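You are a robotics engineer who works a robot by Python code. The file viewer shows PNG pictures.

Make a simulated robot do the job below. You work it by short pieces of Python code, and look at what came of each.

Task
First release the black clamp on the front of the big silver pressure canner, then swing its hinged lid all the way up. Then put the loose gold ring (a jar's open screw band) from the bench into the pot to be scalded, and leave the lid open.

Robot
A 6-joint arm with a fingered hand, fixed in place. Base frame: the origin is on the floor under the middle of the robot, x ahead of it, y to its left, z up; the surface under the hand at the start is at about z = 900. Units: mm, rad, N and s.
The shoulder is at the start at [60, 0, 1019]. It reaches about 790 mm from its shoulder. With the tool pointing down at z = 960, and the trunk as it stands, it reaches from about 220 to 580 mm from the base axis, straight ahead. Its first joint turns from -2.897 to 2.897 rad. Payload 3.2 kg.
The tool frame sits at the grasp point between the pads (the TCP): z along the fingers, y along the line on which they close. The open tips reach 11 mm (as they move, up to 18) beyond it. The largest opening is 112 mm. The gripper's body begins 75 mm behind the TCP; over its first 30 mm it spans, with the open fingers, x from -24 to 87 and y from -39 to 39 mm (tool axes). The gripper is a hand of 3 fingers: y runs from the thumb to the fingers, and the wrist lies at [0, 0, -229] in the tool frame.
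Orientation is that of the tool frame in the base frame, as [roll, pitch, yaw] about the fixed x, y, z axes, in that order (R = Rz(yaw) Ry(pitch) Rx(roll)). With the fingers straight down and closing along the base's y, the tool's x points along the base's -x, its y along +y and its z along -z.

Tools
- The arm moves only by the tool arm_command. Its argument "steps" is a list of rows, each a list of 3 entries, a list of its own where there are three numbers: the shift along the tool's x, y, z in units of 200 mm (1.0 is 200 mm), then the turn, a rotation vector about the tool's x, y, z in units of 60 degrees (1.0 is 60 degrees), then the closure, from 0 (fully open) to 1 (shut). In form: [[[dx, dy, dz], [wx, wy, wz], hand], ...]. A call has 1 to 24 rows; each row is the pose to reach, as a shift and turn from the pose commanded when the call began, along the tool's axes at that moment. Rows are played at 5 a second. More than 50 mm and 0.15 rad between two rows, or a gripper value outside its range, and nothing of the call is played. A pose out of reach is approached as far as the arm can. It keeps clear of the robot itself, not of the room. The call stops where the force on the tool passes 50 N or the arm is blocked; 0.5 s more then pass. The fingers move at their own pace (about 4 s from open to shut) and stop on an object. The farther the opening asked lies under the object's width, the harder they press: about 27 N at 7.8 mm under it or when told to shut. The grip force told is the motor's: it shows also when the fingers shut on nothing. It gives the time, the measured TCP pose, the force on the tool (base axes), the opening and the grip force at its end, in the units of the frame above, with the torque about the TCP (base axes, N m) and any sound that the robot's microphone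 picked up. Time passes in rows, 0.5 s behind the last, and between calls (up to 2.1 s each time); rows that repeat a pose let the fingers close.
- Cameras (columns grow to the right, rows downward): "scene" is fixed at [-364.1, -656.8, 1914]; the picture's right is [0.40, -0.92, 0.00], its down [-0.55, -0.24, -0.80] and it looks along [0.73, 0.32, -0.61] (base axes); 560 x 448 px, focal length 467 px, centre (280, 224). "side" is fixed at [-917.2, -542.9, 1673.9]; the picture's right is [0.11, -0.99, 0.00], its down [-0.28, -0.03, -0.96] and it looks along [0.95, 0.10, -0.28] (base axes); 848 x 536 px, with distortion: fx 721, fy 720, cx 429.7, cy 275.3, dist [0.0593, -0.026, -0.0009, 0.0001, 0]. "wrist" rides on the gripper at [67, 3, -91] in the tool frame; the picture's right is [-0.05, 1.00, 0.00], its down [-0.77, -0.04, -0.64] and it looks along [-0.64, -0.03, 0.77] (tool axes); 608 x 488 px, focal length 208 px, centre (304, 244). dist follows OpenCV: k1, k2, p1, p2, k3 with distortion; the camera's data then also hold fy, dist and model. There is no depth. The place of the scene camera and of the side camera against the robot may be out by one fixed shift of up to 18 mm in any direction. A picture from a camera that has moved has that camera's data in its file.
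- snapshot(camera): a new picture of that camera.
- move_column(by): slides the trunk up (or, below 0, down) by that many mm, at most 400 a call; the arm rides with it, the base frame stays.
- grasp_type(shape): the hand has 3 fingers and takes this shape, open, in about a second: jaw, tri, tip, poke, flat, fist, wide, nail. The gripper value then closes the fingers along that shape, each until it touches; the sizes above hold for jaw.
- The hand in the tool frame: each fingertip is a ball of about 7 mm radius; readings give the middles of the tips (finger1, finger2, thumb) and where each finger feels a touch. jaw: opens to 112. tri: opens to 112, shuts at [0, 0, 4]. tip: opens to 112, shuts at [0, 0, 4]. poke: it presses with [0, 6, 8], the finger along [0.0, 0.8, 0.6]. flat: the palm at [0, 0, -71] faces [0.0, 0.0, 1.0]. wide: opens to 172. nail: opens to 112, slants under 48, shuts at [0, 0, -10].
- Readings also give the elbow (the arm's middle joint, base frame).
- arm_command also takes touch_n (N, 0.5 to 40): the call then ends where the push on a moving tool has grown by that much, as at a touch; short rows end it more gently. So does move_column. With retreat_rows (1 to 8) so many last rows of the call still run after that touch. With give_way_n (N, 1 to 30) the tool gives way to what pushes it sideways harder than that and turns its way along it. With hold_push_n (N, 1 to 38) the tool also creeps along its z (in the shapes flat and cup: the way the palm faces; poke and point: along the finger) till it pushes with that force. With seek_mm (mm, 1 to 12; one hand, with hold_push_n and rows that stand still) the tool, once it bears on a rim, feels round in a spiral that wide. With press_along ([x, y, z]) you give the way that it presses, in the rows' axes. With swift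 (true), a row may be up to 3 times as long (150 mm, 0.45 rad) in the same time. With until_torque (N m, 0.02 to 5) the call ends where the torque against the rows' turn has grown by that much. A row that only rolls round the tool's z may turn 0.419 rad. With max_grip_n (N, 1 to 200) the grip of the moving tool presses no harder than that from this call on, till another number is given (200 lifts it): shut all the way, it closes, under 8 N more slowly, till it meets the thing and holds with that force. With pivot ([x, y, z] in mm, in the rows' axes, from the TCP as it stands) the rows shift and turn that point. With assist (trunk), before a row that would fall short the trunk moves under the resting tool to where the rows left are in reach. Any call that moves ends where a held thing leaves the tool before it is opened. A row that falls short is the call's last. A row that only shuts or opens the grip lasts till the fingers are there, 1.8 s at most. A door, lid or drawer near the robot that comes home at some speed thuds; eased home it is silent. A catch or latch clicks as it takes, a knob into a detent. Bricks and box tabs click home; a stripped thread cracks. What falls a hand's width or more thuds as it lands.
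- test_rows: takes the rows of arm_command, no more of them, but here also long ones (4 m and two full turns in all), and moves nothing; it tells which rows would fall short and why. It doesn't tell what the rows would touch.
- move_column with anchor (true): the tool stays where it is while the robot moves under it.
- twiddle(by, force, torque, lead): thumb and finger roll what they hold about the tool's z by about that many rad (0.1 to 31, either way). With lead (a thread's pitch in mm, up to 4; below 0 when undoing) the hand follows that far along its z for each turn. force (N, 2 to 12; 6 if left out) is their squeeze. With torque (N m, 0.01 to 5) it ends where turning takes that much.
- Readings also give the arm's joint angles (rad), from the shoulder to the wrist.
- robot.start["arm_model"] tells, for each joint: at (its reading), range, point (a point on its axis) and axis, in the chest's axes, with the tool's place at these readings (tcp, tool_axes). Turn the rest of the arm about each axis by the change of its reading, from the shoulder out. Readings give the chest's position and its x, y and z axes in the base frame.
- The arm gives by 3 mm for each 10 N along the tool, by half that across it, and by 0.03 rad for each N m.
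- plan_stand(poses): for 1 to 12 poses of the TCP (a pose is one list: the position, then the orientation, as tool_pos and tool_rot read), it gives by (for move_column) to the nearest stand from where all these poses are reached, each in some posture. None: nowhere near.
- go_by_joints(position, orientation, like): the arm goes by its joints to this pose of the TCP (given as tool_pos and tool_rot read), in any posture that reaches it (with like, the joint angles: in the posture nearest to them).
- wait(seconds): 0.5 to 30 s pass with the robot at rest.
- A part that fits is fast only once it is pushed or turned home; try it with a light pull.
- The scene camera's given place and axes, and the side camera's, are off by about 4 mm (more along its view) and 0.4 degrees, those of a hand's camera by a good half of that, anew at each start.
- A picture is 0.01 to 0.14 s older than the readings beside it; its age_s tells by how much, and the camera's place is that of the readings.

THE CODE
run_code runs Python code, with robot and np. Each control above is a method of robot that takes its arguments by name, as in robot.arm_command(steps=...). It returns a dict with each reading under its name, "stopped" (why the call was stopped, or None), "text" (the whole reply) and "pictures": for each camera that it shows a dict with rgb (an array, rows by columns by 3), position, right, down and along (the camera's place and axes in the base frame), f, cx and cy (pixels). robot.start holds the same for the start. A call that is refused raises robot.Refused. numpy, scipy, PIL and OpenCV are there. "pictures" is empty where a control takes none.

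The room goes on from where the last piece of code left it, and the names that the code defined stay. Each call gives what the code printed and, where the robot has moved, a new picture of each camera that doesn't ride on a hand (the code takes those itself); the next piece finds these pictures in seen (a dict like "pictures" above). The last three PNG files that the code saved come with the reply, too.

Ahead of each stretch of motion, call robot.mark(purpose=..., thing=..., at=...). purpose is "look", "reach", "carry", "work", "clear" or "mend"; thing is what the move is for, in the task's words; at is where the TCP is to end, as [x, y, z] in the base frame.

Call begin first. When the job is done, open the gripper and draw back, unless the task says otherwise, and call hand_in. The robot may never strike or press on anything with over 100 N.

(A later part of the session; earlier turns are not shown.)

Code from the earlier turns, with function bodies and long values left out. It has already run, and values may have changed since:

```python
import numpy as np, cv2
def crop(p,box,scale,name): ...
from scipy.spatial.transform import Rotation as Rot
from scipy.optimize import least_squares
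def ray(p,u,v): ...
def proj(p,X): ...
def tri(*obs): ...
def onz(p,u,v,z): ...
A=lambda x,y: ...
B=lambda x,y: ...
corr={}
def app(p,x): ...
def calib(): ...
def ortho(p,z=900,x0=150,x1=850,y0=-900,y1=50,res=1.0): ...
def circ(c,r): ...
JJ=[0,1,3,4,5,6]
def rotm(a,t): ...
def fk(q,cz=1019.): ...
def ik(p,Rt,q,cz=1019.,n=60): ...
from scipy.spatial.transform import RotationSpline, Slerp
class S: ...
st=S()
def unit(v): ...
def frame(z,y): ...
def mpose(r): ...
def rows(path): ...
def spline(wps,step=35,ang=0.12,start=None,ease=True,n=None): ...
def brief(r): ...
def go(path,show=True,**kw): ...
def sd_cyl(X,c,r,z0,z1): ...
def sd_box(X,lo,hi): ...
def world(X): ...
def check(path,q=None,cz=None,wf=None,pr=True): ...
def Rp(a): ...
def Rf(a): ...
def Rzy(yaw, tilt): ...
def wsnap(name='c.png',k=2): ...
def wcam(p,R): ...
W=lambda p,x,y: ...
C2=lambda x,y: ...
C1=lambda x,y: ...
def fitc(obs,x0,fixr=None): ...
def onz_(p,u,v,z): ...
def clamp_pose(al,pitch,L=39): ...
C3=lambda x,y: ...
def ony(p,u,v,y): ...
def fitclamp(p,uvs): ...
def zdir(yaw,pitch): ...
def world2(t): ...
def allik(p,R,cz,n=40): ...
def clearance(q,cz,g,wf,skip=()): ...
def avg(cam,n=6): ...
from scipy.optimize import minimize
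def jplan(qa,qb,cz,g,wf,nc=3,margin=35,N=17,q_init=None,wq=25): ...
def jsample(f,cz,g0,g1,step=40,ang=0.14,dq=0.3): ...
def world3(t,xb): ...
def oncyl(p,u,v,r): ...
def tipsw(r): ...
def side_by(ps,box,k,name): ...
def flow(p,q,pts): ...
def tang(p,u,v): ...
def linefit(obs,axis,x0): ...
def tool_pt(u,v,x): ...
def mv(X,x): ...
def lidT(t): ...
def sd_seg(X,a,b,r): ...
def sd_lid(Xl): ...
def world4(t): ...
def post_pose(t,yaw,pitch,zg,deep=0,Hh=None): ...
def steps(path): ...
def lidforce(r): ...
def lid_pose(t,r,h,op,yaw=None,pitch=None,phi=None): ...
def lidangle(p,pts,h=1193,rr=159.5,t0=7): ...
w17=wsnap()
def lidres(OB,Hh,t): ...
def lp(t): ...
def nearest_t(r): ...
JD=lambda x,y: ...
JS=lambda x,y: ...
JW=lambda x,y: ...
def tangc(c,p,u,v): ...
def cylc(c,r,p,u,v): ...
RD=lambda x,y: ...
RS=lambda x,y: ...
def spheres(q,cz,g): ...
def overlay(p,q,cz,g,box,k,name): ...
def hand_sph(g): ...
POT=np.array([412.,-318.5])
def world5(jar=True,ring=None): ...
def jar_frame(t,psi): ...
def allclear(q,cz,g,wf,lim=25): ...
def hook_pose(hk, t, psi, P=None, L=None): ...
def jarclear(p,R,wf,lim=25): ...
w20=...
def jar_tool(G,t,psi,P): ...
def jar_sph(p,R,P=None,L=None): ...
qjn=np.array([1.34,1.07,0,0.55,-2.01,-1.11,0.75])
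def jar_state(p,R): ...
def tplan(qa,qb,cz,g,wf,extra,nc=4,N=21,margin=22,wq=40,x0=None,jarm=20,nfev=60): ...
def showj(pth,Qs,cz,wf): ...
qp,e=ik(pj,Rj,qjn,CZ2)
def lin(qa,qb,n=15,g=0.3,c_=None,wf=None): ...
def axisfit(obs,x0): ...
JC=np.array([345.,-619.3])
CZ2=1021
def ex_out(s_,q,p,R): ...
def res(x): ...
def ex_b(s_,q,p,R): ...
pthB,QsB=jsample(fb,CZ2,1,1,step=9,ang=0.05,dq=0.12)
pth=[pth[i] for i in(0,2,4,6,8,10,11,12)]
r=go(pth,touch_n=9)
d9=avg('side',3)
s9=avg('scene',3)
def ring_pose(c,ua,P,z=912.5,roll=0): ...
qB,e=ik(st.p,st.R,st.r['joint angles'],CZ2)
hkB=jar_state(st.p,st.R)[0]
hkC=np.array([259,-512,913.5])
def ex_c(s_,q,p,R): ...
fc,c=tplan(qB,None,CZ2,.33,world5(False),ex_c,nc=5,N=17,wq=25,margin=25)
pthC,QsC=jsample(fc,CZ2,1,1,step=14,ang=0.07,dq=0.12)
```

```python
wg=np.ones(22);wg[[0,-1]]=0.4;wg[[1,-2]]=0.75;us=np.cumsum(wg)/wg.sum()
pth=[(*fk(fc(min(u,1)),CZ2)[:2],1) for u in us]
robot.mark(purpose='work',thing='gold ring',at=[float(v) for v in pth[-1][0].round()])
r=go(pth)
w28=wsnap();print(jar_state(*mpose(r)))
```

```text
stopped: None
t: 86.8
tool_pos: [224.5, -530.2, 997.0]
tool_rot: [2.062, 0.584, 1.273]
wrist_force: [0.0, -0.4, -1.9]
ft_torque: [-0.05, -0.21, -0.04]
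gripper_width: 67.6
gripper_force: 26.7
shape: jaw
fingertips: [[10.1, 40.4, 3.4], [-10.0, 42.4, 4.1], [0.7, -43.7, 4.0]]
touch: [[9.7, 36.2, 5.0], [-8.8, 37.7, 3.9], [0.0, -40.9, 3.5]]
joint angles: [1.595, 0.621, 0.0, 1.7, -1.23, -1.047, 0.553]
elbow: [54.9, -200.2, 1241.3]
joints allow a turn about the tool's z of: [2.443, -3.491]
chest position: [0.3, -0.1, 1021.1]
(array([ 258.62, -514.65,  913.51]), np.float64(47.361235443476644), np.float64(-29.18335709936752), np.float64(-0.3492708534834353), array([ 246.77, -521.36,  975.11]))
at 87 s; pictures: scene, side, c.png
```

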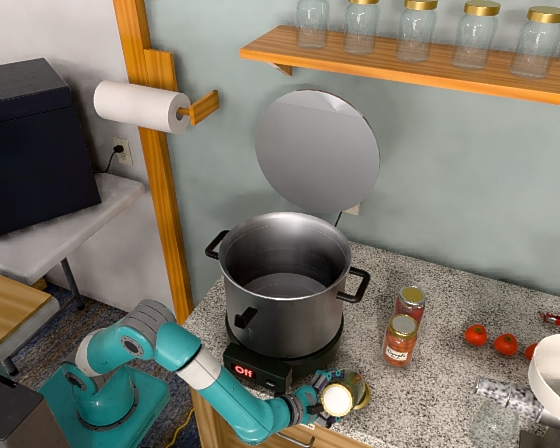

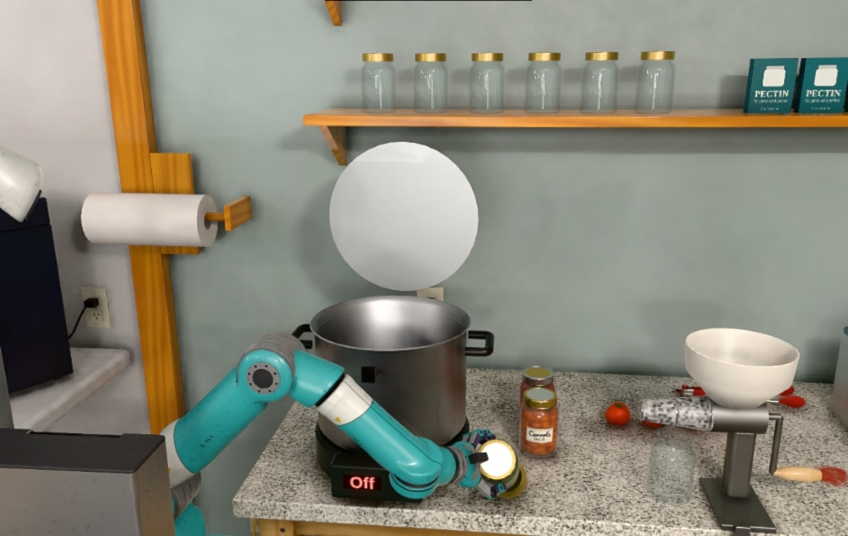

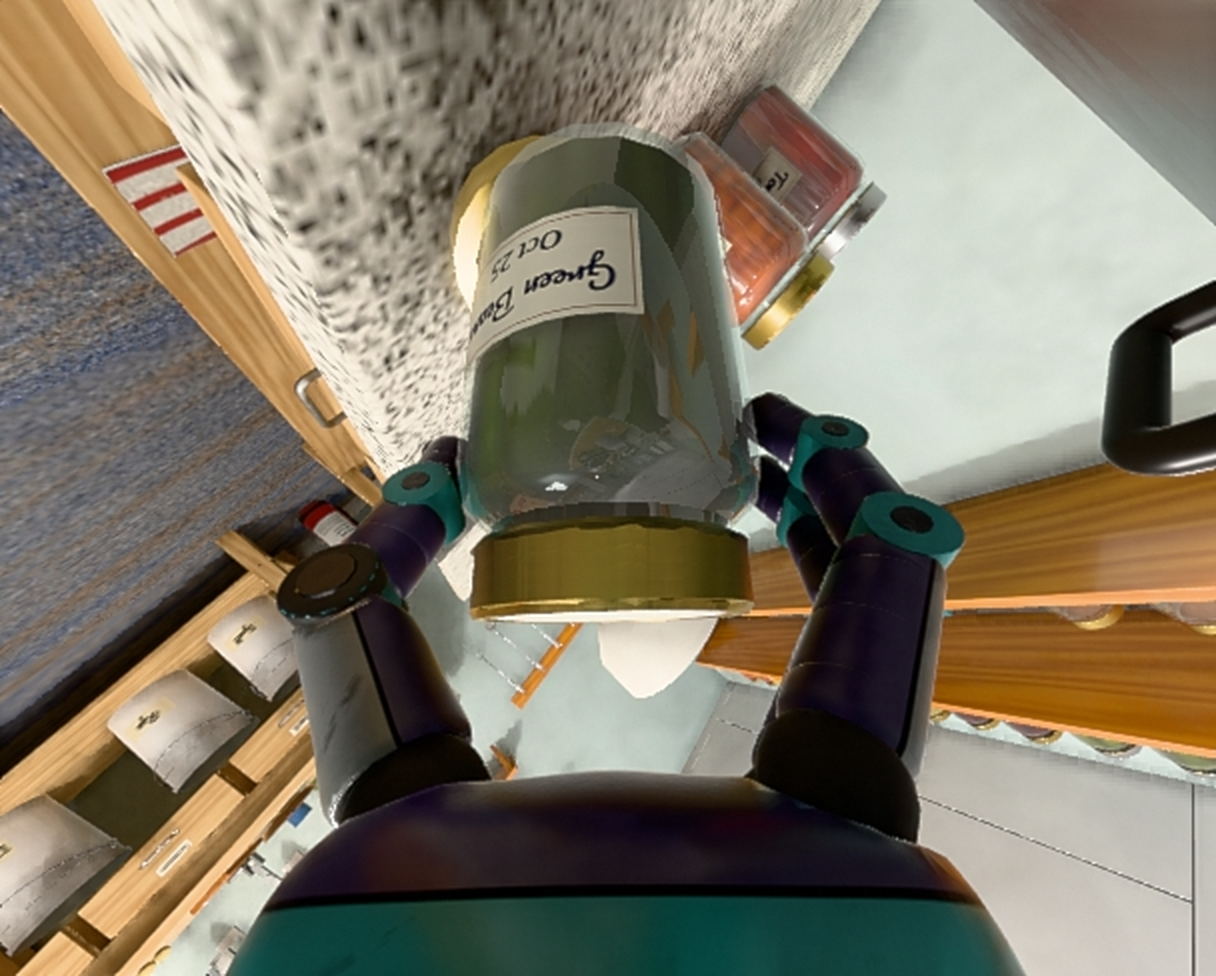

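```python
TC_=wcam(np.zeros(3),np.eye(3))
# jar frame: origin at the bottom's middle, z up the jar, as it stood when gripped
pG,RG_=np.array([341.0,-617.7,985.3]),Rot.from_euler('xyz',[3.135,0.961,2.674]).as_matrix()
c22=wcam(pG,RG_)
xx=axisfit([W(c22,436,150),W(c22,753,150),W(c22,462,480),W(c22,759,470)]+[],[345,-619,39]) if False else None
def resj(x):
    out=[]
    for a in[(436,150),(753,150),(461,480),(759,470)]:
        o,d=ray(*W(c22,*a));n=unit(np.cross(d,[0,0,1]));out.append(abs((o-[x[0],x[1],0])@n)-39)
    return out
o=least_squares(resj,[345,-619]);J0=np.r_[o.x,899.5];print(J0,o.fun,cylc(J0,33.5,*W(c22,612,659)),cylc(J0,34,*W(c22,612,587)))
Tj0=(RG_.T@(J0-pG),RG_.T)
LP={k:cylc(J0,39.2,*W(c22,*uv))-J0 for k,uv in dict(a=(644,197),b=(650,372),oct=(505,257),G=(601,305)).items()};print(LP)
ZT=cylc(J0,33.5,*W(c22,612,659))[2]-899.5
def fitjar(pts,sil,top,x0=np.zeros(6)):
    def pose(x):
        Rm=Rot.from_rotvec(x[3:]).as_matrix();g=np.array([0,0,4.]);return Rm@(Tj0[0]-g)+g+x[:3],Rm@Tj0[1]
    def res(x):
        p,R=pose(x);out=[]
        for k,uv in pts.items(): out+=list((proj(TC_,p+R@LP[k])-np.array(uv)/2)*(0.5 if k in'ab' else 0.2))
        for uv in sil:
            o,d=ray(*W(TC_,*uv));n=unit(np.cross(d,R[:,2]));out.append(abs((o-p)@n)-39)
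        C=p+circ([0,0,ZT],33.5)@R.T
        for uv in top:
            o,d=ray(*W(TC_,*uv));out.append(np.min(np.linalg.norm(np.cross(C-o,d),axis=1)))
        return out
    o=least_squares(res,x0,x_scale=[1,1,1,.01,.01,.01]);print('shift',o.x[:3],'rot deg',np.degrees(o.x[3:]),np.round(o.fun,1));return pose(o.x)
_=fitjar(dict(a=(629,198),b=(636,371),oct=(493,259),G=(587,305)),[(425,150),(742,150),(449,480),(749,470)],[(605,659)])
Tj=fitjar(dict(a=(637,208),b=(643,313),oct=(525,252),G=(598,272)),[(467,400),(484,220),(747,400),(719,210)],[(610,603),(471,611),(753,608),(610,624)],np.array([0,0,0,0,-0.4,0]))
pm,Rm=mpose(st.r);print('bottom',pm+Rm@Tj[0],'axis',Rm@Tj[1][:,2])
for t in st.r['touch']:
    v=Tj[1].T@(np.array(t)-Tj[0]);print('touch in jar',v,np.hypot(*v[:2]))
d9=avg('side',3);s9=avg('scene',3)
side_by([d9],(440,415,555,510),9,'a.png');side_by([s9],(290,355,385,435),10,'b.png')
```

```text
[ 343.54 -618.84  899.5 ] [ 0.21 -0.25 -0.21  0.25] [ 313.52 -603.96 1024.38] [ 313.36 -603.18 1009.13]
{'a': array([-30.03,  25.19,  38.12]), 'b': array([-29.99,  25.24,  68.43]), 'oct': array([-39.19,   0.8 ,  45.72]), 'G': array([-34.71,  18.21,  56.55])}
shift [-0.03 -2.49 -0.21] rot deg [ 0.2  -0.42 -0.16] [-0.  -0.1  0.1  0.1 -0.2 -0.1 -0.  -0.   0.1  0.1  0.2  0.2  0.1]
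shift [-1.14 -0.26 -0.79] rot deg [ -0.47 -25.4    0.15] [-0.2  0.4 -0.   0.1  0.  -0.2  0.3 -0.4 -0.8  0.3 -0.6  0.1  0.1  0.3  0.1  0.4]
bottom [ 292.45 -536.07  945.  ] axis [-0.79  0.04  0.61]
touch in jar [ 9.13 36.07 76.45] 37.21307422016044
touch in jar [23.7  30.48 86.55] 38.60847061254483
touch in jar [-18.61 -36.24  82.85] 40.742254459620426
at 87 s; pictures: a.png, b.png
```

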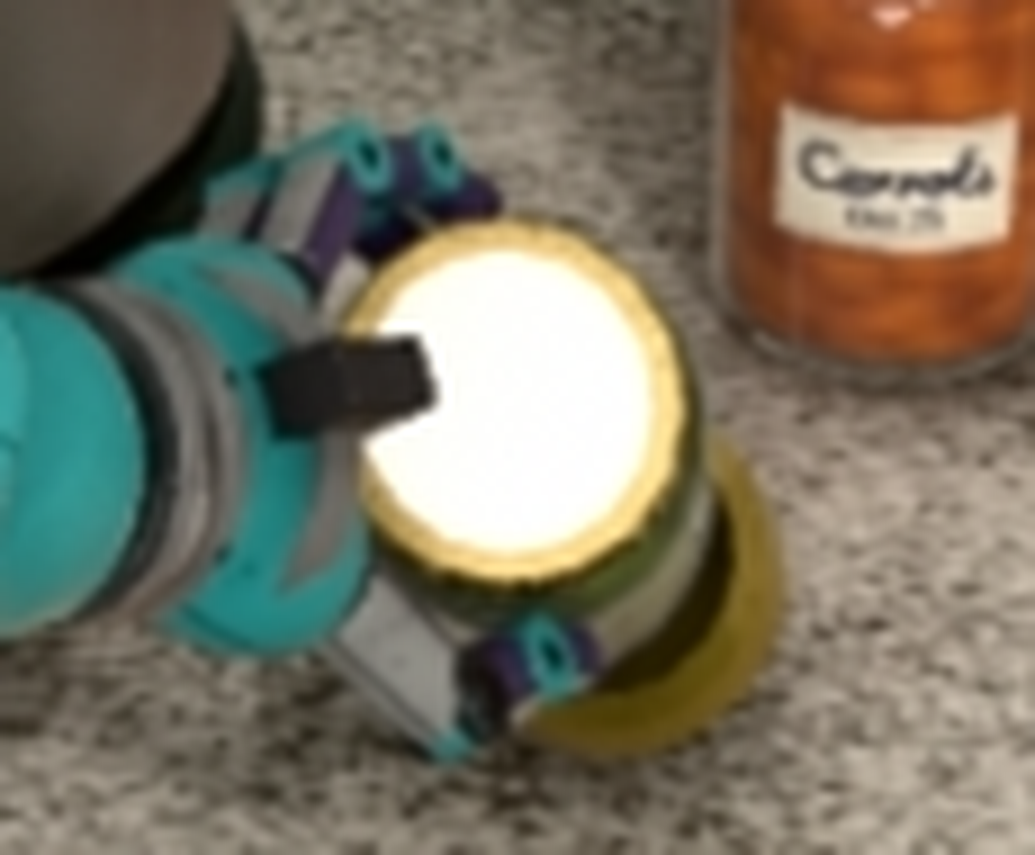

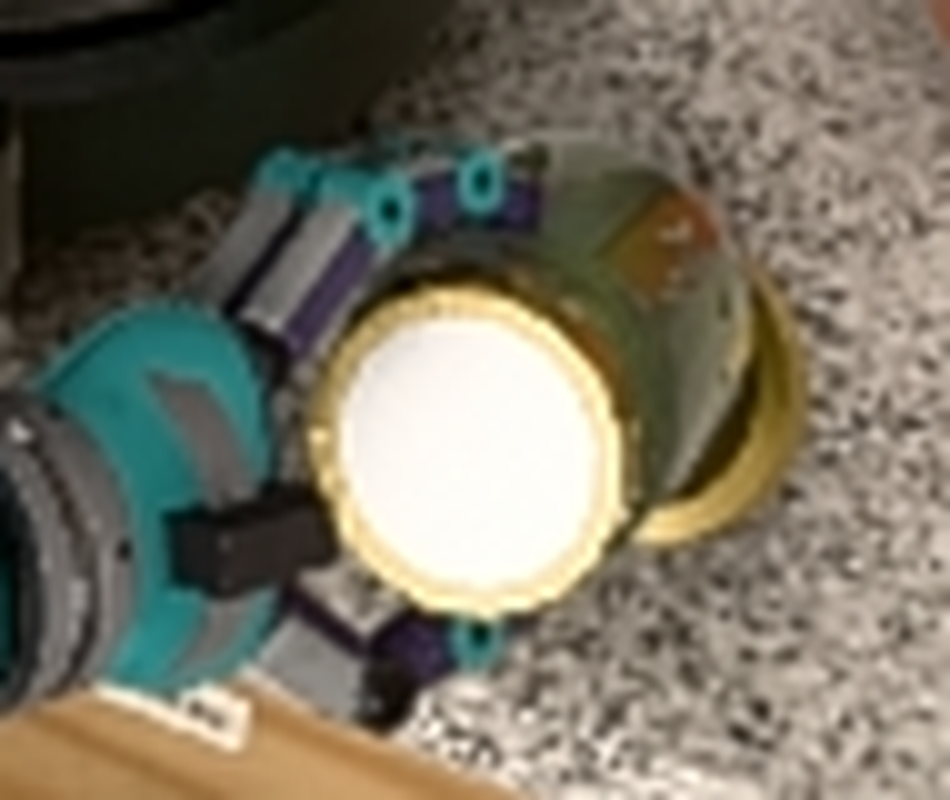

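```python
RS2=lambda x,y:(s9,290+x/10,355+y/10);RD2=lambda x,y:(d9,440+x/9,415+y/9)
obs=[(RS2(805,380),915),(RS2(775,290),915),(RS2(780,465),908),(RS2(660,547),900),(RS2(730,515),900),(RD2(783,560),915),(RD2(745,462),915),(RD2(620,760),900),(RD2(720,712),900),(W(w28,452,230),900),(W(w28,480,160),900),(W(w28,520,138),900)]
o=least_squares(lambda x:[np.linalg.norm(onz_(*a,z)[:2]-x)-36 for a,z in obs],[280,-540]);print(o.x,o.fun.round(1));RING3=o.x
PJ=60.4;LG=83
print(jar_state(st.p,st.R))
```

```text
[ 308.15 -559.63] [-6.5 -5.3 -3.5  6.2 -1.8 -1.  19.2  7.8 -4.4  4.6  1.1 -8.5]
(array([ 269.46, -533.41,  917.33]), np.float64(50.31264089899991), np.float64(-9.709948815613785), np.float64(16.595119216198185), array([ 252.05, -532.31,  976.96]))
at 87 s; pictures: none, as the robot has not moved
```

```python
sil=[RS2(805,380),RS2(775,290),RS2(780,465),RS2(660,547),RS2(730,515),RD2(783,560),RD2(745,462),RD2(620,760),RD2(720,712),RD2(770,640),RD2(535,735),W(w28,452,230),W(w28,462,185),W(w28,485,155),W(w28,520,138),W(w28,455,275),W(w28,465,302)]
def ringpts(x):
    Rm=Rot.from_rotvec([x[3],x[4],0]).as_matrix();return x[:3]+np.vstack([circ([0,0,0],36)[::8],circ([0,0,15],36)[::8]])@Rm.T
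def res(x):
    C=ringpts(x);out=[];hs={}
    for p,u,v in sil:
        if id(p) not in hs: hs[id(p)]=cv2.convexHull((proj(p,C)*10).astype('f4'))
        out.append(cv2.pointPolygonTest(hs[id(p)],(u*10,v*10),True)/10*np.linalg.norm(p['position']-x[:3])/p['f'])
    return out+[0.5*(C[:,2].min()-900)]
o=minimize(lambda x:np.sum(np.square(res(x*[1,1,1,.02,.02]))),[280,-545,910,0,-15],method='Powell');x=o.x*[1,1,1,.02,.02];print(x,np.degrees(x[3:]),np.round(res(x),1))
crop(w28,(205,45,325,175),8,'a.png')
```

```text
[ 295.17 -556.01  923.28   -0.19   -0.78] [-10.93 -44.55] [-0.5 -0.2  1.  -1.   1.  -0.7 -0.6 -1.4  0.1 -0.   0.3  0.5  0.4 -0.4 -0.6  0.3 -0.8 -1.3]
at 87 s; pictures: a.png
```

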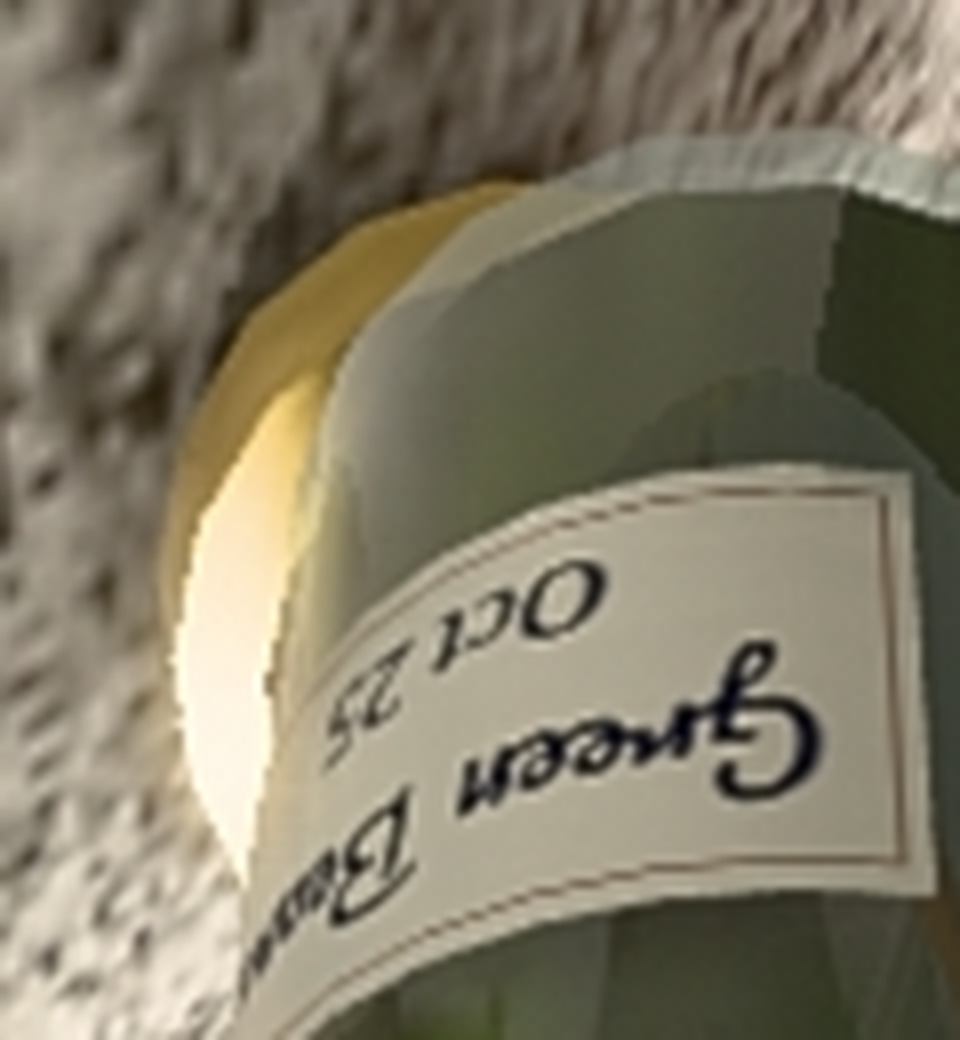

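```python
d_=unit([-0.94,0.34,0]);p0=st.p.copy();R_=st.R.copy()
pth=[(p0+k*d_+[0,0,dz],R_,1) for k,dz in[(4,0.3),(12,0.5),(21,0.5),(29,0.5),(32,0.5),(29,1.5),(25,2),(20,2),(18,6),(17,13)]]
r=go(pth)
w29=wsnap();print(jar_state(*mpose(r)))
d9=avg('side',3);s9=avg('scene',3)
side_by([d9],(440,425,555,520),9,'a.png');side_by([s9],(290,360,385,440),10,'b.png')
```

```text
stopped: None
t: 89.2
tool_pos: [209.3, -521.6, 1008.0]
tool_rot: [2.074, 0.582, 1.282]
wrist_force: [-0.9, -0.6, -7.3]
ft_torque: [0.04, 0.15, 0.01]
gripper_width: 67.7
gripper_force: 27.1
shape: jaw
fingertips: [[10.1, 40.4, 3.4], [-10.0, 42.4, 4.1], [0.7, -43.7, 4.0]]
touch: [[9.2, 36.7, 4.9], [-9.5, 37.5, 3.2], [0.0, -40.3, 4.3]]
joint angles: [1.634, 0.578, 0.0, 1.726, -1.272, -1.075, 0.588]
elbow: [46.8, -186.1, 1248.5]
joints allow a turn about the tool's z of: [2.443, -3.491]
chest position: [0.4, -0.4, 1021.0]
(array([ 252.58, -525.79,  927.89]), np.float64(49.6470994664832), np.float64(-10.235624986475031), np.float64(16.199172076881304), array([ 235.82, -524.88,  987.74]))
at 89 s; pictures: scene, side, c.png, a.png, b.png
```

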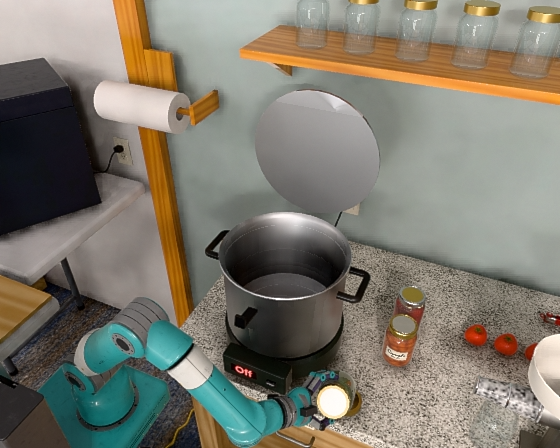

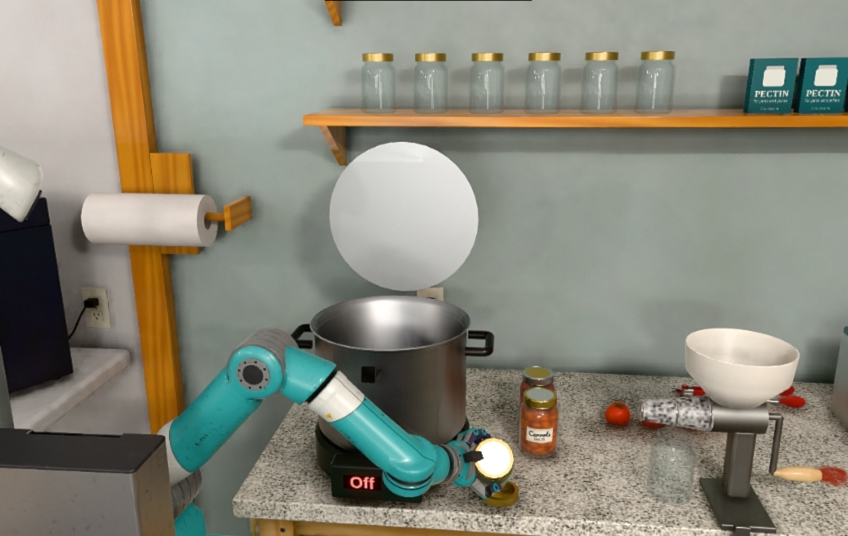

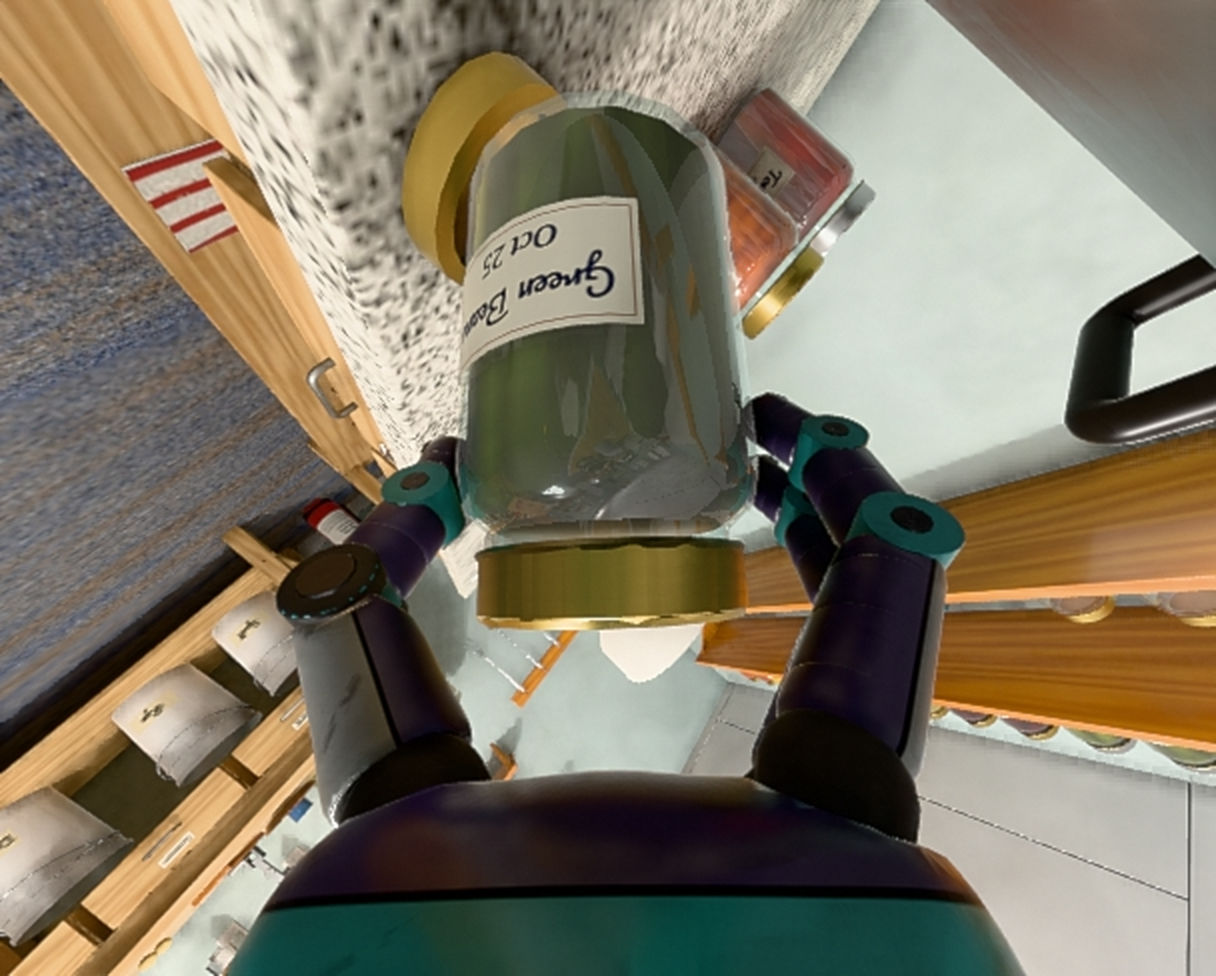

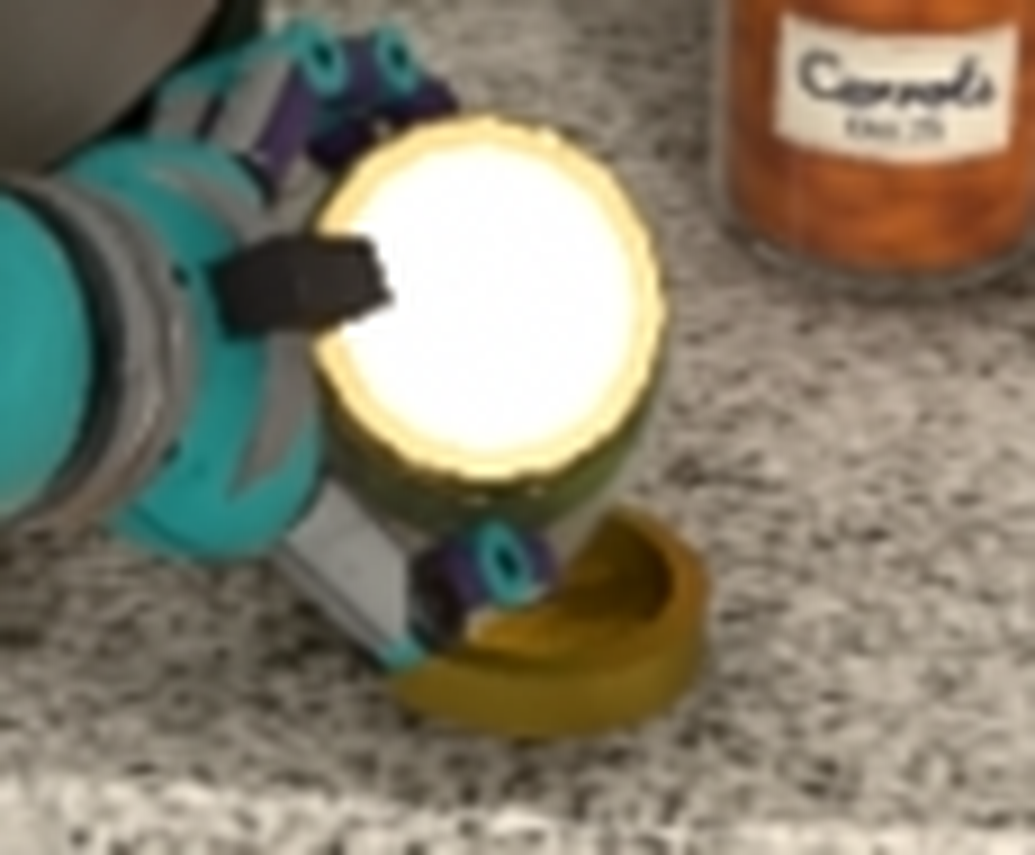

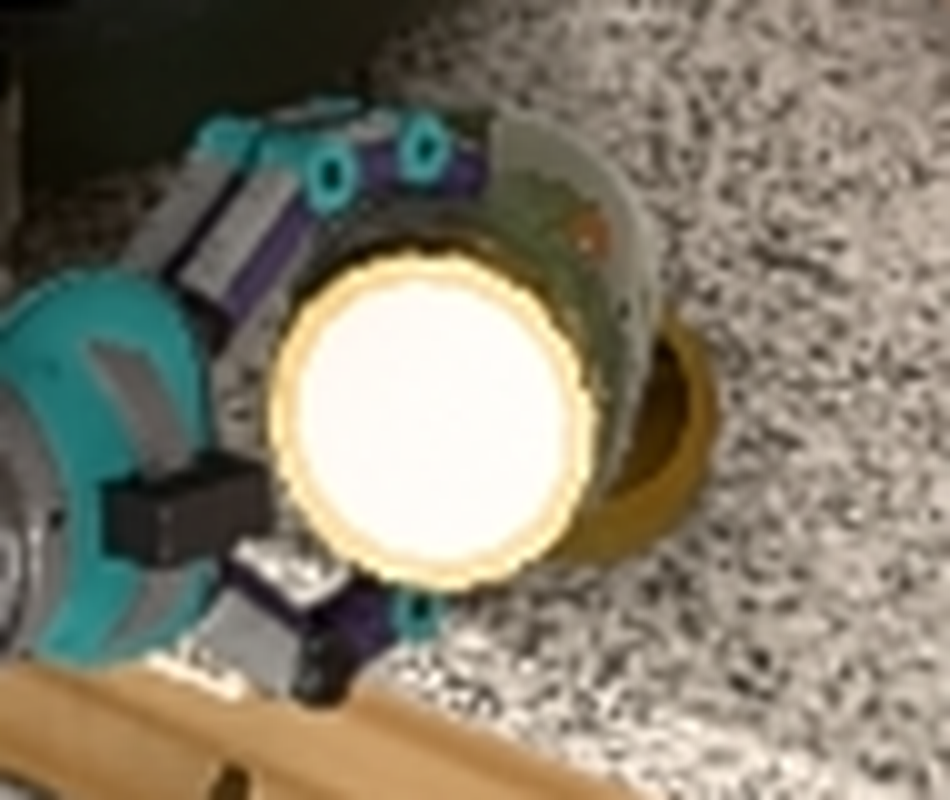

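```python
Tj=fitjar(dict(a=(638,199),b=(644,323),oct=(520,250),G=(598,279)),[(460,400),(470,200),(746,400),(725,190)],[(610,615),(478,619),(746,612),(610,630)],np.array([0,0,0,0,-0.3,0]))
RS2=lambda x,y:(s9,290+x/10,360+y/10);RD2=lambda x,y:(d9,440+x/9,425+y/9)
obs=[(RS2(718,410),915),(RS2(690,335),915),(RS2(600,565),900),(RS2(660,535),900),(RD2(707,585),915),(RD2(660,520),915),(RD2(545,740),900),(RD2(650,712),900),(RD2(430,718),900),(W(w29,403,185),900),(W(w29,420,120),900),(W(w29,460,68),900),(W(w29,440,205),915),(W(w29,470,135),915),(W(w29,515,88),915)]
o=least_squares(lambda x:[np.linalg.norm(onz_(*a,z)[:2]-x)-36 for a,z in obs],[280,-540]);print(o.x,o.fun.round(1));RING3=o.x
print(np.linalg.norm(RING3-JC))
```

```text
shift [-0.79 -0.85  0.43] rot deg [  0.37 -17.83   0.66] [-0.2  0.2  0.   0.4 -0.1 -0.6  0.2 -0.8 -0.2  0.2 -0.5  0.1  1.3  0.2  0.3  1.3]
[ 274.93 -539.65] [ 1.2 -0.4  0.8 -0.1  0.8 -1.   0.8 -0.6  0.7 -1.3 -0.5  0.2 -0.8 -0.1  1.5]
106.0869203199248
at 89 s; pictures: none, as the robot has not moved
```

```python
PJ=52.8;LG=84
uj=zdir(26.5,0);E=np.r_[JC,899.5]-35*uj
def rock(tau,dz=0):
    t=np.radians(tau);G=E+(35*np.cos(t)-84*np.sin(t))*uj+[0,0,35*np.sin(t)+84*np.cos(t)+dz]
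    return (*jar_tool(G,0,26.5-90,35+3*tau/15),1)
qc,e=ik(st.p,st.R,st.r['joint angles'],CZ2)
pe,Re,_=rock(15,12);qe,e=ik(pe,Re,qp,CZ2);print(qe[JJ],e,allclear(qe,CZ2,.33,world5(False)))
def ex_d(s_,q,p,R):
    C,rr=jar_sph(p,R);low=C[:,2].min()-7
    return np.array([3*(low-np.interp(s_,[0,.7,1],[928,927,912]))])
fd,c=tplan(qc,qe,CZ2,.33,world5(False,RING3),ex_d,nc=3,N=17,wq=25,jarm=11)
pthD,QsD=jsample(fd,CZ2,1,1,step=18,ang=0.1,dq=0.2)
for (p,R,g),q in zip(pthD,QsD):print(p.round(),q[JJ],allclear(q,CZ2,.33,world5(False,RING3)),jarclear(p,R,world5(False,RING3),40))
for tau in(15,10,5,0):
    q,e=ik(*rock(tau)[:2],qp,CZ2);print(tau,q[JJ],allclear(q,CZ2,.33,world5(False,RING3)))
t=robot.test_rows(steps=rows(pthD+[rock(a) for a in(15,10,5,0)]))['text'];print(t)
```

```text
[ 1.38  1.05  0.63 -1.98 -1.17  0.67] 1.935909847855187e-06 {'clamp': (20, 41)}
[ 220. -531. 1012.] [ 1.61  0.61  1.65 -1.31 -1.08  0.58] {} {'bench': 28, 'ring': 13}
[ 230. -539. 1013.] [ 1.59  0.64  1.57 -1.38 -1.07  0.58] {} {'bench': 28, 'ring': 13}
[ 241. -547. 1015.] [ 1.57  0.67  1.49 -1.45 -1.06  0.58] {} {'bench': 27, 'ring': 12}
[ 251. -554. 1017.] [ 1.54  0.7   1.4  -1.53 -1.06  0.59] {} {'bench': 27, 'ring': 12}
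[ 261. -563. 1018.] [ 1.52  0.73  1.31 -1.6  -1.06  0.6 ] {} {'bench': 28, 'ring': 13}
[ 272. -571. 1019.] [ 1.49  0.77  1.21 -1.67 -1.06  0.61] {} {'bench': 28, 'ring': 13}
[ 282. -579. 1018.] [ 1.47  0.82  1.11 -1.74 -1.08  0.63] {} {'bench': 27, 'ring': 12}
[ 292. -586. 1017.] [ 1.45  0.87  1.   -1.8  -1.1   0.64] {} {'bench': 24, 'ring': 12}
[ 302. -594. 1013.] [ 1.43  0.92  0.88 -1.86 -1.13  0.65] {} {'bench': 21, 'ring': 14}
[ 312. -601. 1009.] [ 1.41  0.99  0.76 -1.92 -1.15  0.66] {} {'bench': 17, 'ring': 21}
[ 322. -608. 1004.] [ 1.38  1.05  0.63 -1.98 -1.17  0.67] {'clamp': (20, 41)} {'bench': 12, 'carrot': 36, 'ring': 31}
15 [ 1.38  1.05  0.68 -1.97 -1.14  0.62] {'clamp': (20, 41)}
10 [ 1.37  1.08  0.64 -1.96 -1.13  0.62] {'clamp': (18, 41)}
5 [ 1.37  1.11  0.59 -1.95 -1.13  0.62] {'clamp': (18, 43)}
0 [ 1.36  1.14  0.55 -1.94 -1.12  0.63] {'clamp': (18, 43)}
every row is in reach
fingertips at the last pose, as now bent (base frame): [[358.0, -580.0, 974.0], [369.0, -584.0, 991.0], [325.0, -658.0, 983.0]]
at 89 s; pictures: scene, side
```

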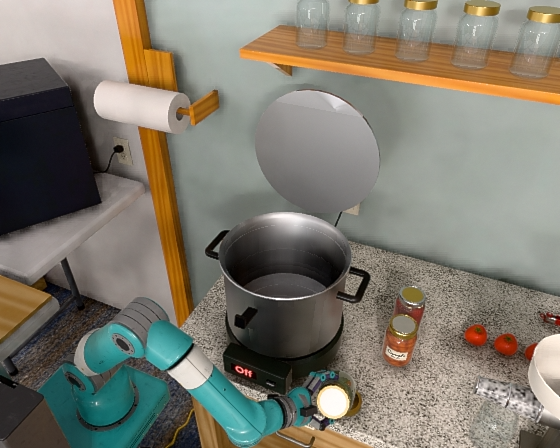

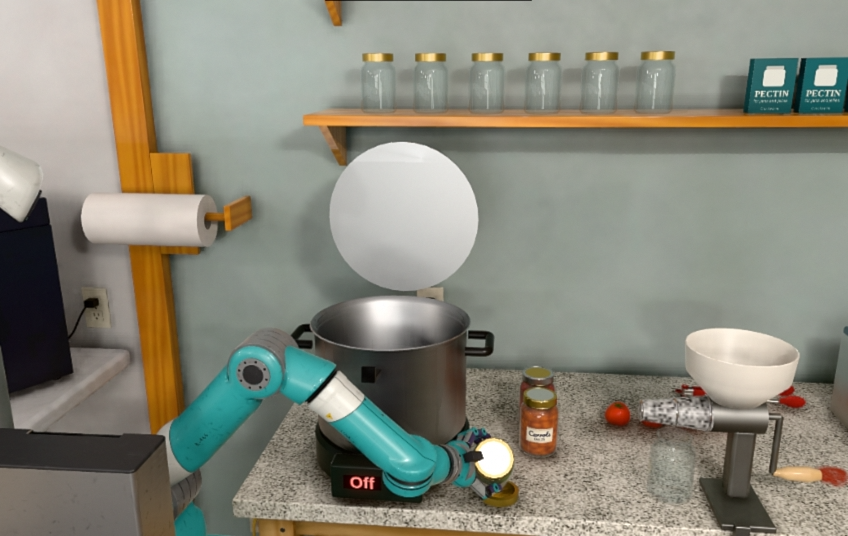

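```python
robot.mark(purpose='carry',thing='jar of beans, back to its place',at=[float(v) for v in rock(0)[0].round()])
pm,Rm=mpose(st.r);print('cmd-meas',st.p-pm)
r=go(pthD+[rock(15,7)],show=False);print(r['stopped'],st.p-mpose(r)[0],r['wrist_force'])
if not r['stopped']:
    r=go([rock(15,3),rock(14,0),rock(11,-1),rock(8,-1.3),rock(5,-1.3),rock(2.5,-1.3),rock(0,-1.3)],touch_n=16)
w30=wsnap()
```

```text
cmd-meas [ 0.02 -1.39  1.88]
None [ 0.96  0.34 -1.14] [0.1, -0.4, -6.4]
stopped: None
t: 93.9
tool_pos: [341.3, -616.0, 985.5]
tool_rot: [3.141, 0.946, 2.676]
wrist_force: [-0.3, -0.7, -0.5]
ft_torque: [0.12, 0.16, 0.0]
gripper_width: 68.0
gripper_force: 27.6
shape: jaw
fingertips: [[10.5, 40.6, 3.3], [-9.9, 42.1, 5.2], [0.7, -43.7, 4.0]]
touch: [[9.0, 36.7, 3.7], [-9.8, 38.3, 3.8], [0.2, -40.3, 3.8]]
joint angles: [1.36, 1.131, 0.0, 0.555, -1.955, -1.126, 0.641]
elbow: [119.9, -278.9, 1116.7]
joints allow a turn about the tool's z of: [2.269, -3.491]
chest position: [-0.6, -0.9, 1020.8]
at 94 s; pictures: scene, side, c.png
```

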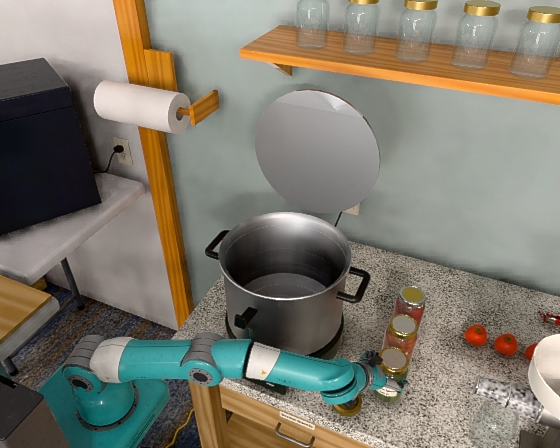

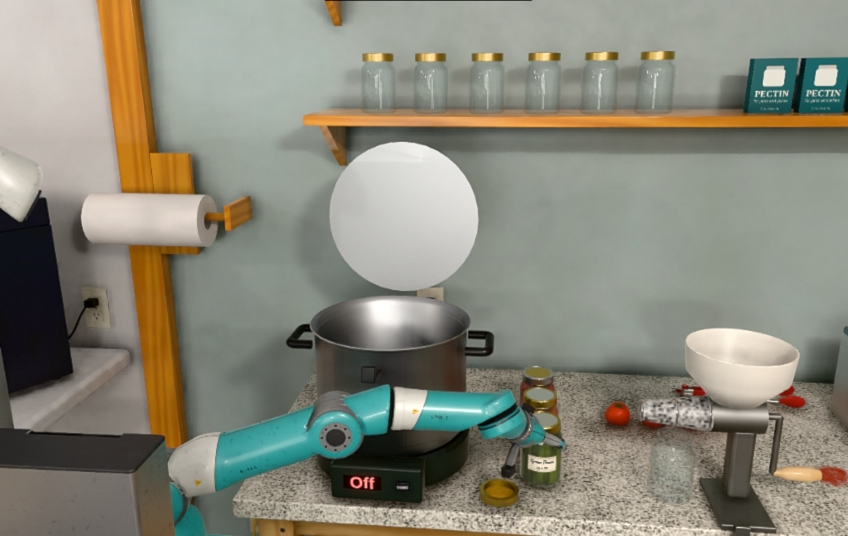

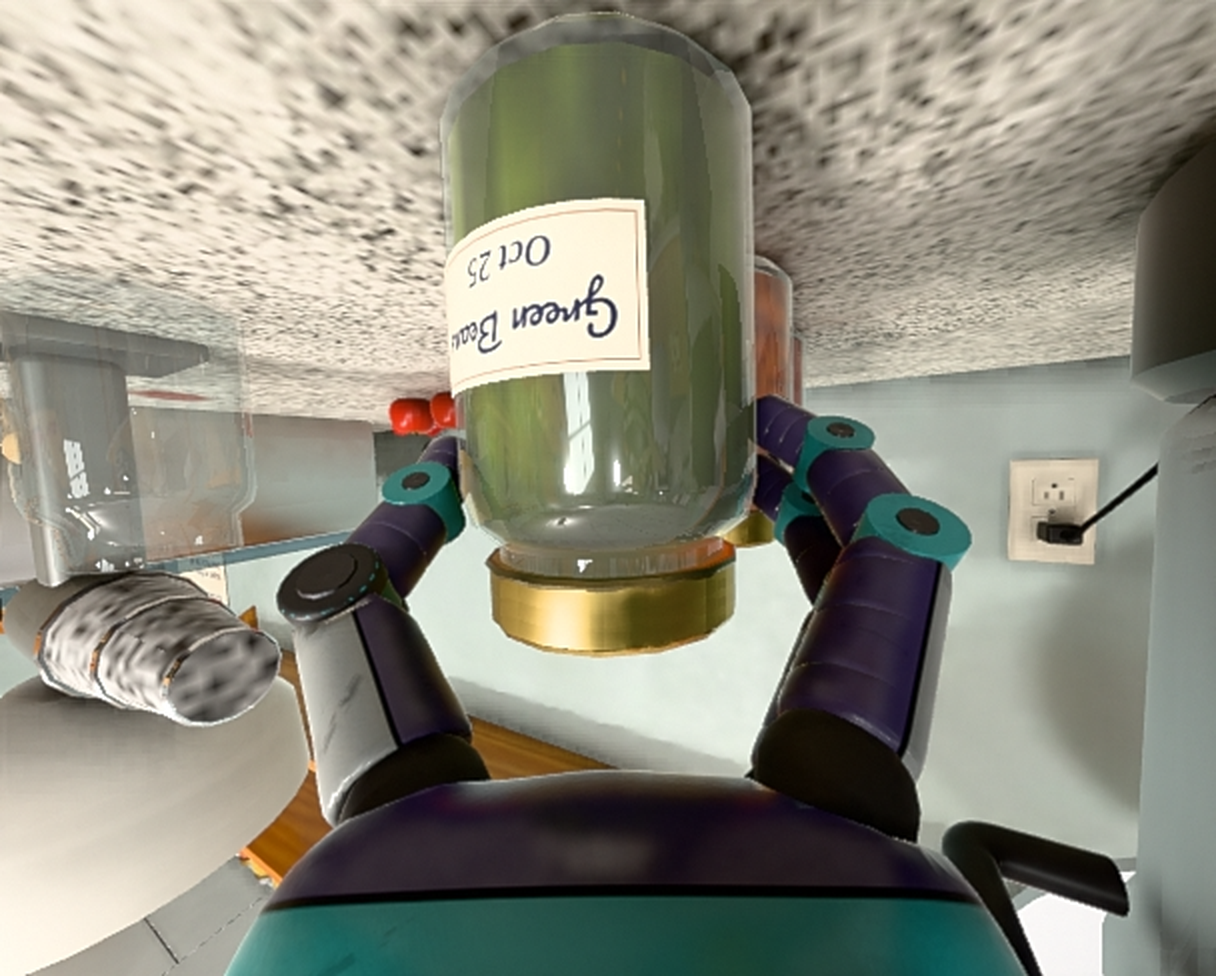

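```python
_=fitjar(dict(a=(644,200),b=(649,369),oct=(508,260),G=(601,306)),[(442,150),(751,150),(462,480),(758,470)],[(612,656)])
pm,Rm=mpose(st.r);print('jar',pm+Rm@_[0],Rm@_[1][:,2])
st.p,st.R=pm-[0,0,0.5],Rm
print('ring side view',onz(app(seen['side'],corr['side']),499.3,489.2,915))
# pot floor from the wrist views of its edge
def floorz(p,pts):
    def res(x): return [np.linalg.norm(onz_(*W(p,*a),x[0])[:2]-POT)-x[1] for a in pts]
    o=least_squares(res,[965,135]);print('floor',o.x,o.fun.round(1))
floorz(w20,[(440,655),(480,605),(555,582),(640,600),(695,660),(722,740)])
floorz(w17,[(920,643),(1000,670),(1080,740),(1140,840),(1156,920)])
PR,UR=61,8
pr,Rr=ring_pose(RING3,UR,PR,z=911.3,roll=1.5);print([pr+Rr@np.array(t) for t in([10,42,4],[-10,42,4],[0,-43,3])])
sl=Slerp([0,1],Rot.from_matrix([st.R,Rr]))
pthR=spline([(st.p-45*uj+[0,0,2],sl(0.05).as_matrix(),0.02),([270,-568,975],sl(0.45).as_matrix(),0.06),(pr+[-4,-2,32],sl(0.95).as_matrix(),0.12),(pr+[-2,0,18],Rr,0.13)],start=(st.p,st.R,0.05),step=22,ang=0.1)
q=check(pthR+[(pr,Rr,0.13)],wf=world5(True,RING3));print(allclear(q,CZ2,.13,world5(True,RING3),40))
for dx in(0,-15,-30):
    q2,e=ik(pr+[dx,0,25],Rr,q,CZ2);print(dx,e,[clearance(q2,c_,.35,world5(),skip=('bench',)) for c_ in(1021,1050,1080,1106)])
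```

```text
shift [-0.76  0.19  0.66] rot deg [-0.2  -1.43 -0.14] [-0.2 -0.   0.1  0.1 -0.  -0.2  0.  -0.2  0.1 -0.   0.   0.1  0.1]
jar [ 345.38 -618.04  899.88] [-0.01  0.01  1.  ]
ring side view [ 272.5 -541.   915. ]
floor [1018.18  131.96] [-5.7  2.9 -1.   1.6 -0.   2.2]
floor [998.   140.02] [-4.6  4.7  0.3 -1.2  0.8]
[array([ 272.13, -496.73,  907.55]), array([ 289.42, -499.41,  917.25]), array([ 268.46, -582.17,  911.05])]
0 [ 332. -612.  986.] [ 1.37  1.07  0.67 -1.93 -1.1   0.57] dq0.11 e0.000 jar 13 13
1 [ 313. -603.  988.] [ 1.4   0.99  0.83 -1.89 -1.08  0.46] dq0.16 e0.000 jar 6 22
2 [ 295. -592.  986.] [ 1.43  0.95  0.9  -1.89 -1.11  0.43] dq0.08 e0.000 jar 12 33
3 [ 280. -580.  981.] [ 1.45  0.94  0.9  -1.95 -1.2   0.47] dq0.09 e0.000 clamp 41 41
4 [ 270. -567.  975.] [ 1.45  0.95  0.84 -2.02 -1.32  0.54] dq0.12 e0.000 clamp 41 40
5 [ 266. -556.  968.] [ 1.43  0.98  0.75 -2.09 -1.44  0.63] dq0.13 e0.000 clamp 41 34
6 [ 267. -546.  959.] [ 1.41  1.01  0.67 -2.13 -1.54  0.69] dq0.10 e0.000 clamp 41 27
7 [ 270. -541.  943.] [ 1.39  1.05  0.64 -2.16 -1.58  0.71] dq0.03 e0.000 ring 0 21
8 [ 271. -539.  933.] [ 1.38  1.06  0.64 -2.18 -1.57  0.7 ] dq0.02 e0.000 ring 0 16
9 [ 273. -539.  915.] [ 1.38  1.07  0.69 -2.19 -1.5   0.64] dq0.07 e0.000 bench 0 0
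{'plate': (39, 6), 'clamp': (19, 41), 'bench': (1, 0), 'jar': (36, 12), 'ring': (11, 13)}
0 6.549054939034753e-07 [(19, 'clamp', 41), (16, 'clamp', 41), (16, 'clamp', 41), (23, 'clamp', 41)]
-15 8.349904955548559e-05 [(25, 'clamp', 41), (23, 'clamp', 41), (24, 'clamp', 41), (32, 'clamp', 41)]
-30 7.219972912606853e-07 [(31, 'clamp', 41), (30, 'clamp', 41), (32, 'clamp', 41), (41, 'clamp', 41)]
at 94 s; pictures: none, as the robot has not moved
```

```python
robot.mark(purpose='clear',thing='jar of beans',at=[300,-595,987])
r=go([(st.p,st.R,0.15)],show=False);print(r['gripper_width'],r['wrist_force'])
st.p,st.R=mpose(r)
if r['gripper_width']>88:
    robot.mark(purpose='reach',thing='gold ring',at=[float(v) for v in pr.round()])
    r=go([(p,R,0.13) for p,R,g in pthR])
w31=wsnap();print(st.p)
```

```text
95.0 [-0.8, 0.0, 0.5]
stopped: None
t: 98.0
tool_pos: [271.0, -543.7, 930.0]
tool_rot: [3.122, 0.518, 2.994]
wrist_force: [0.3, 0.0, -0.3]
ft_torque: [0.0, 0.02, 0.01]
gripper_width: 97.0
gripper_force: 0.1
shape: jaw
fingertips: [[9.6, 55.9, 4.1], [-9.7, 54.9, 5.1], [-0.2, -56.6, 2.8]]
joint angles: [1.388, 1.075, 0.0, 0.634, -2.168, -1.557, 0.679]
elbow: [110.1, -271.1, 1129.6]
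joints allow a turn about the tool's z of: [2.269, -3.665]
chest position: [-0.7, -0.9, 1020.8]
[ 271.   -539.47  932.8 ]
at 98 s; pictures: scene, side, c.png
```

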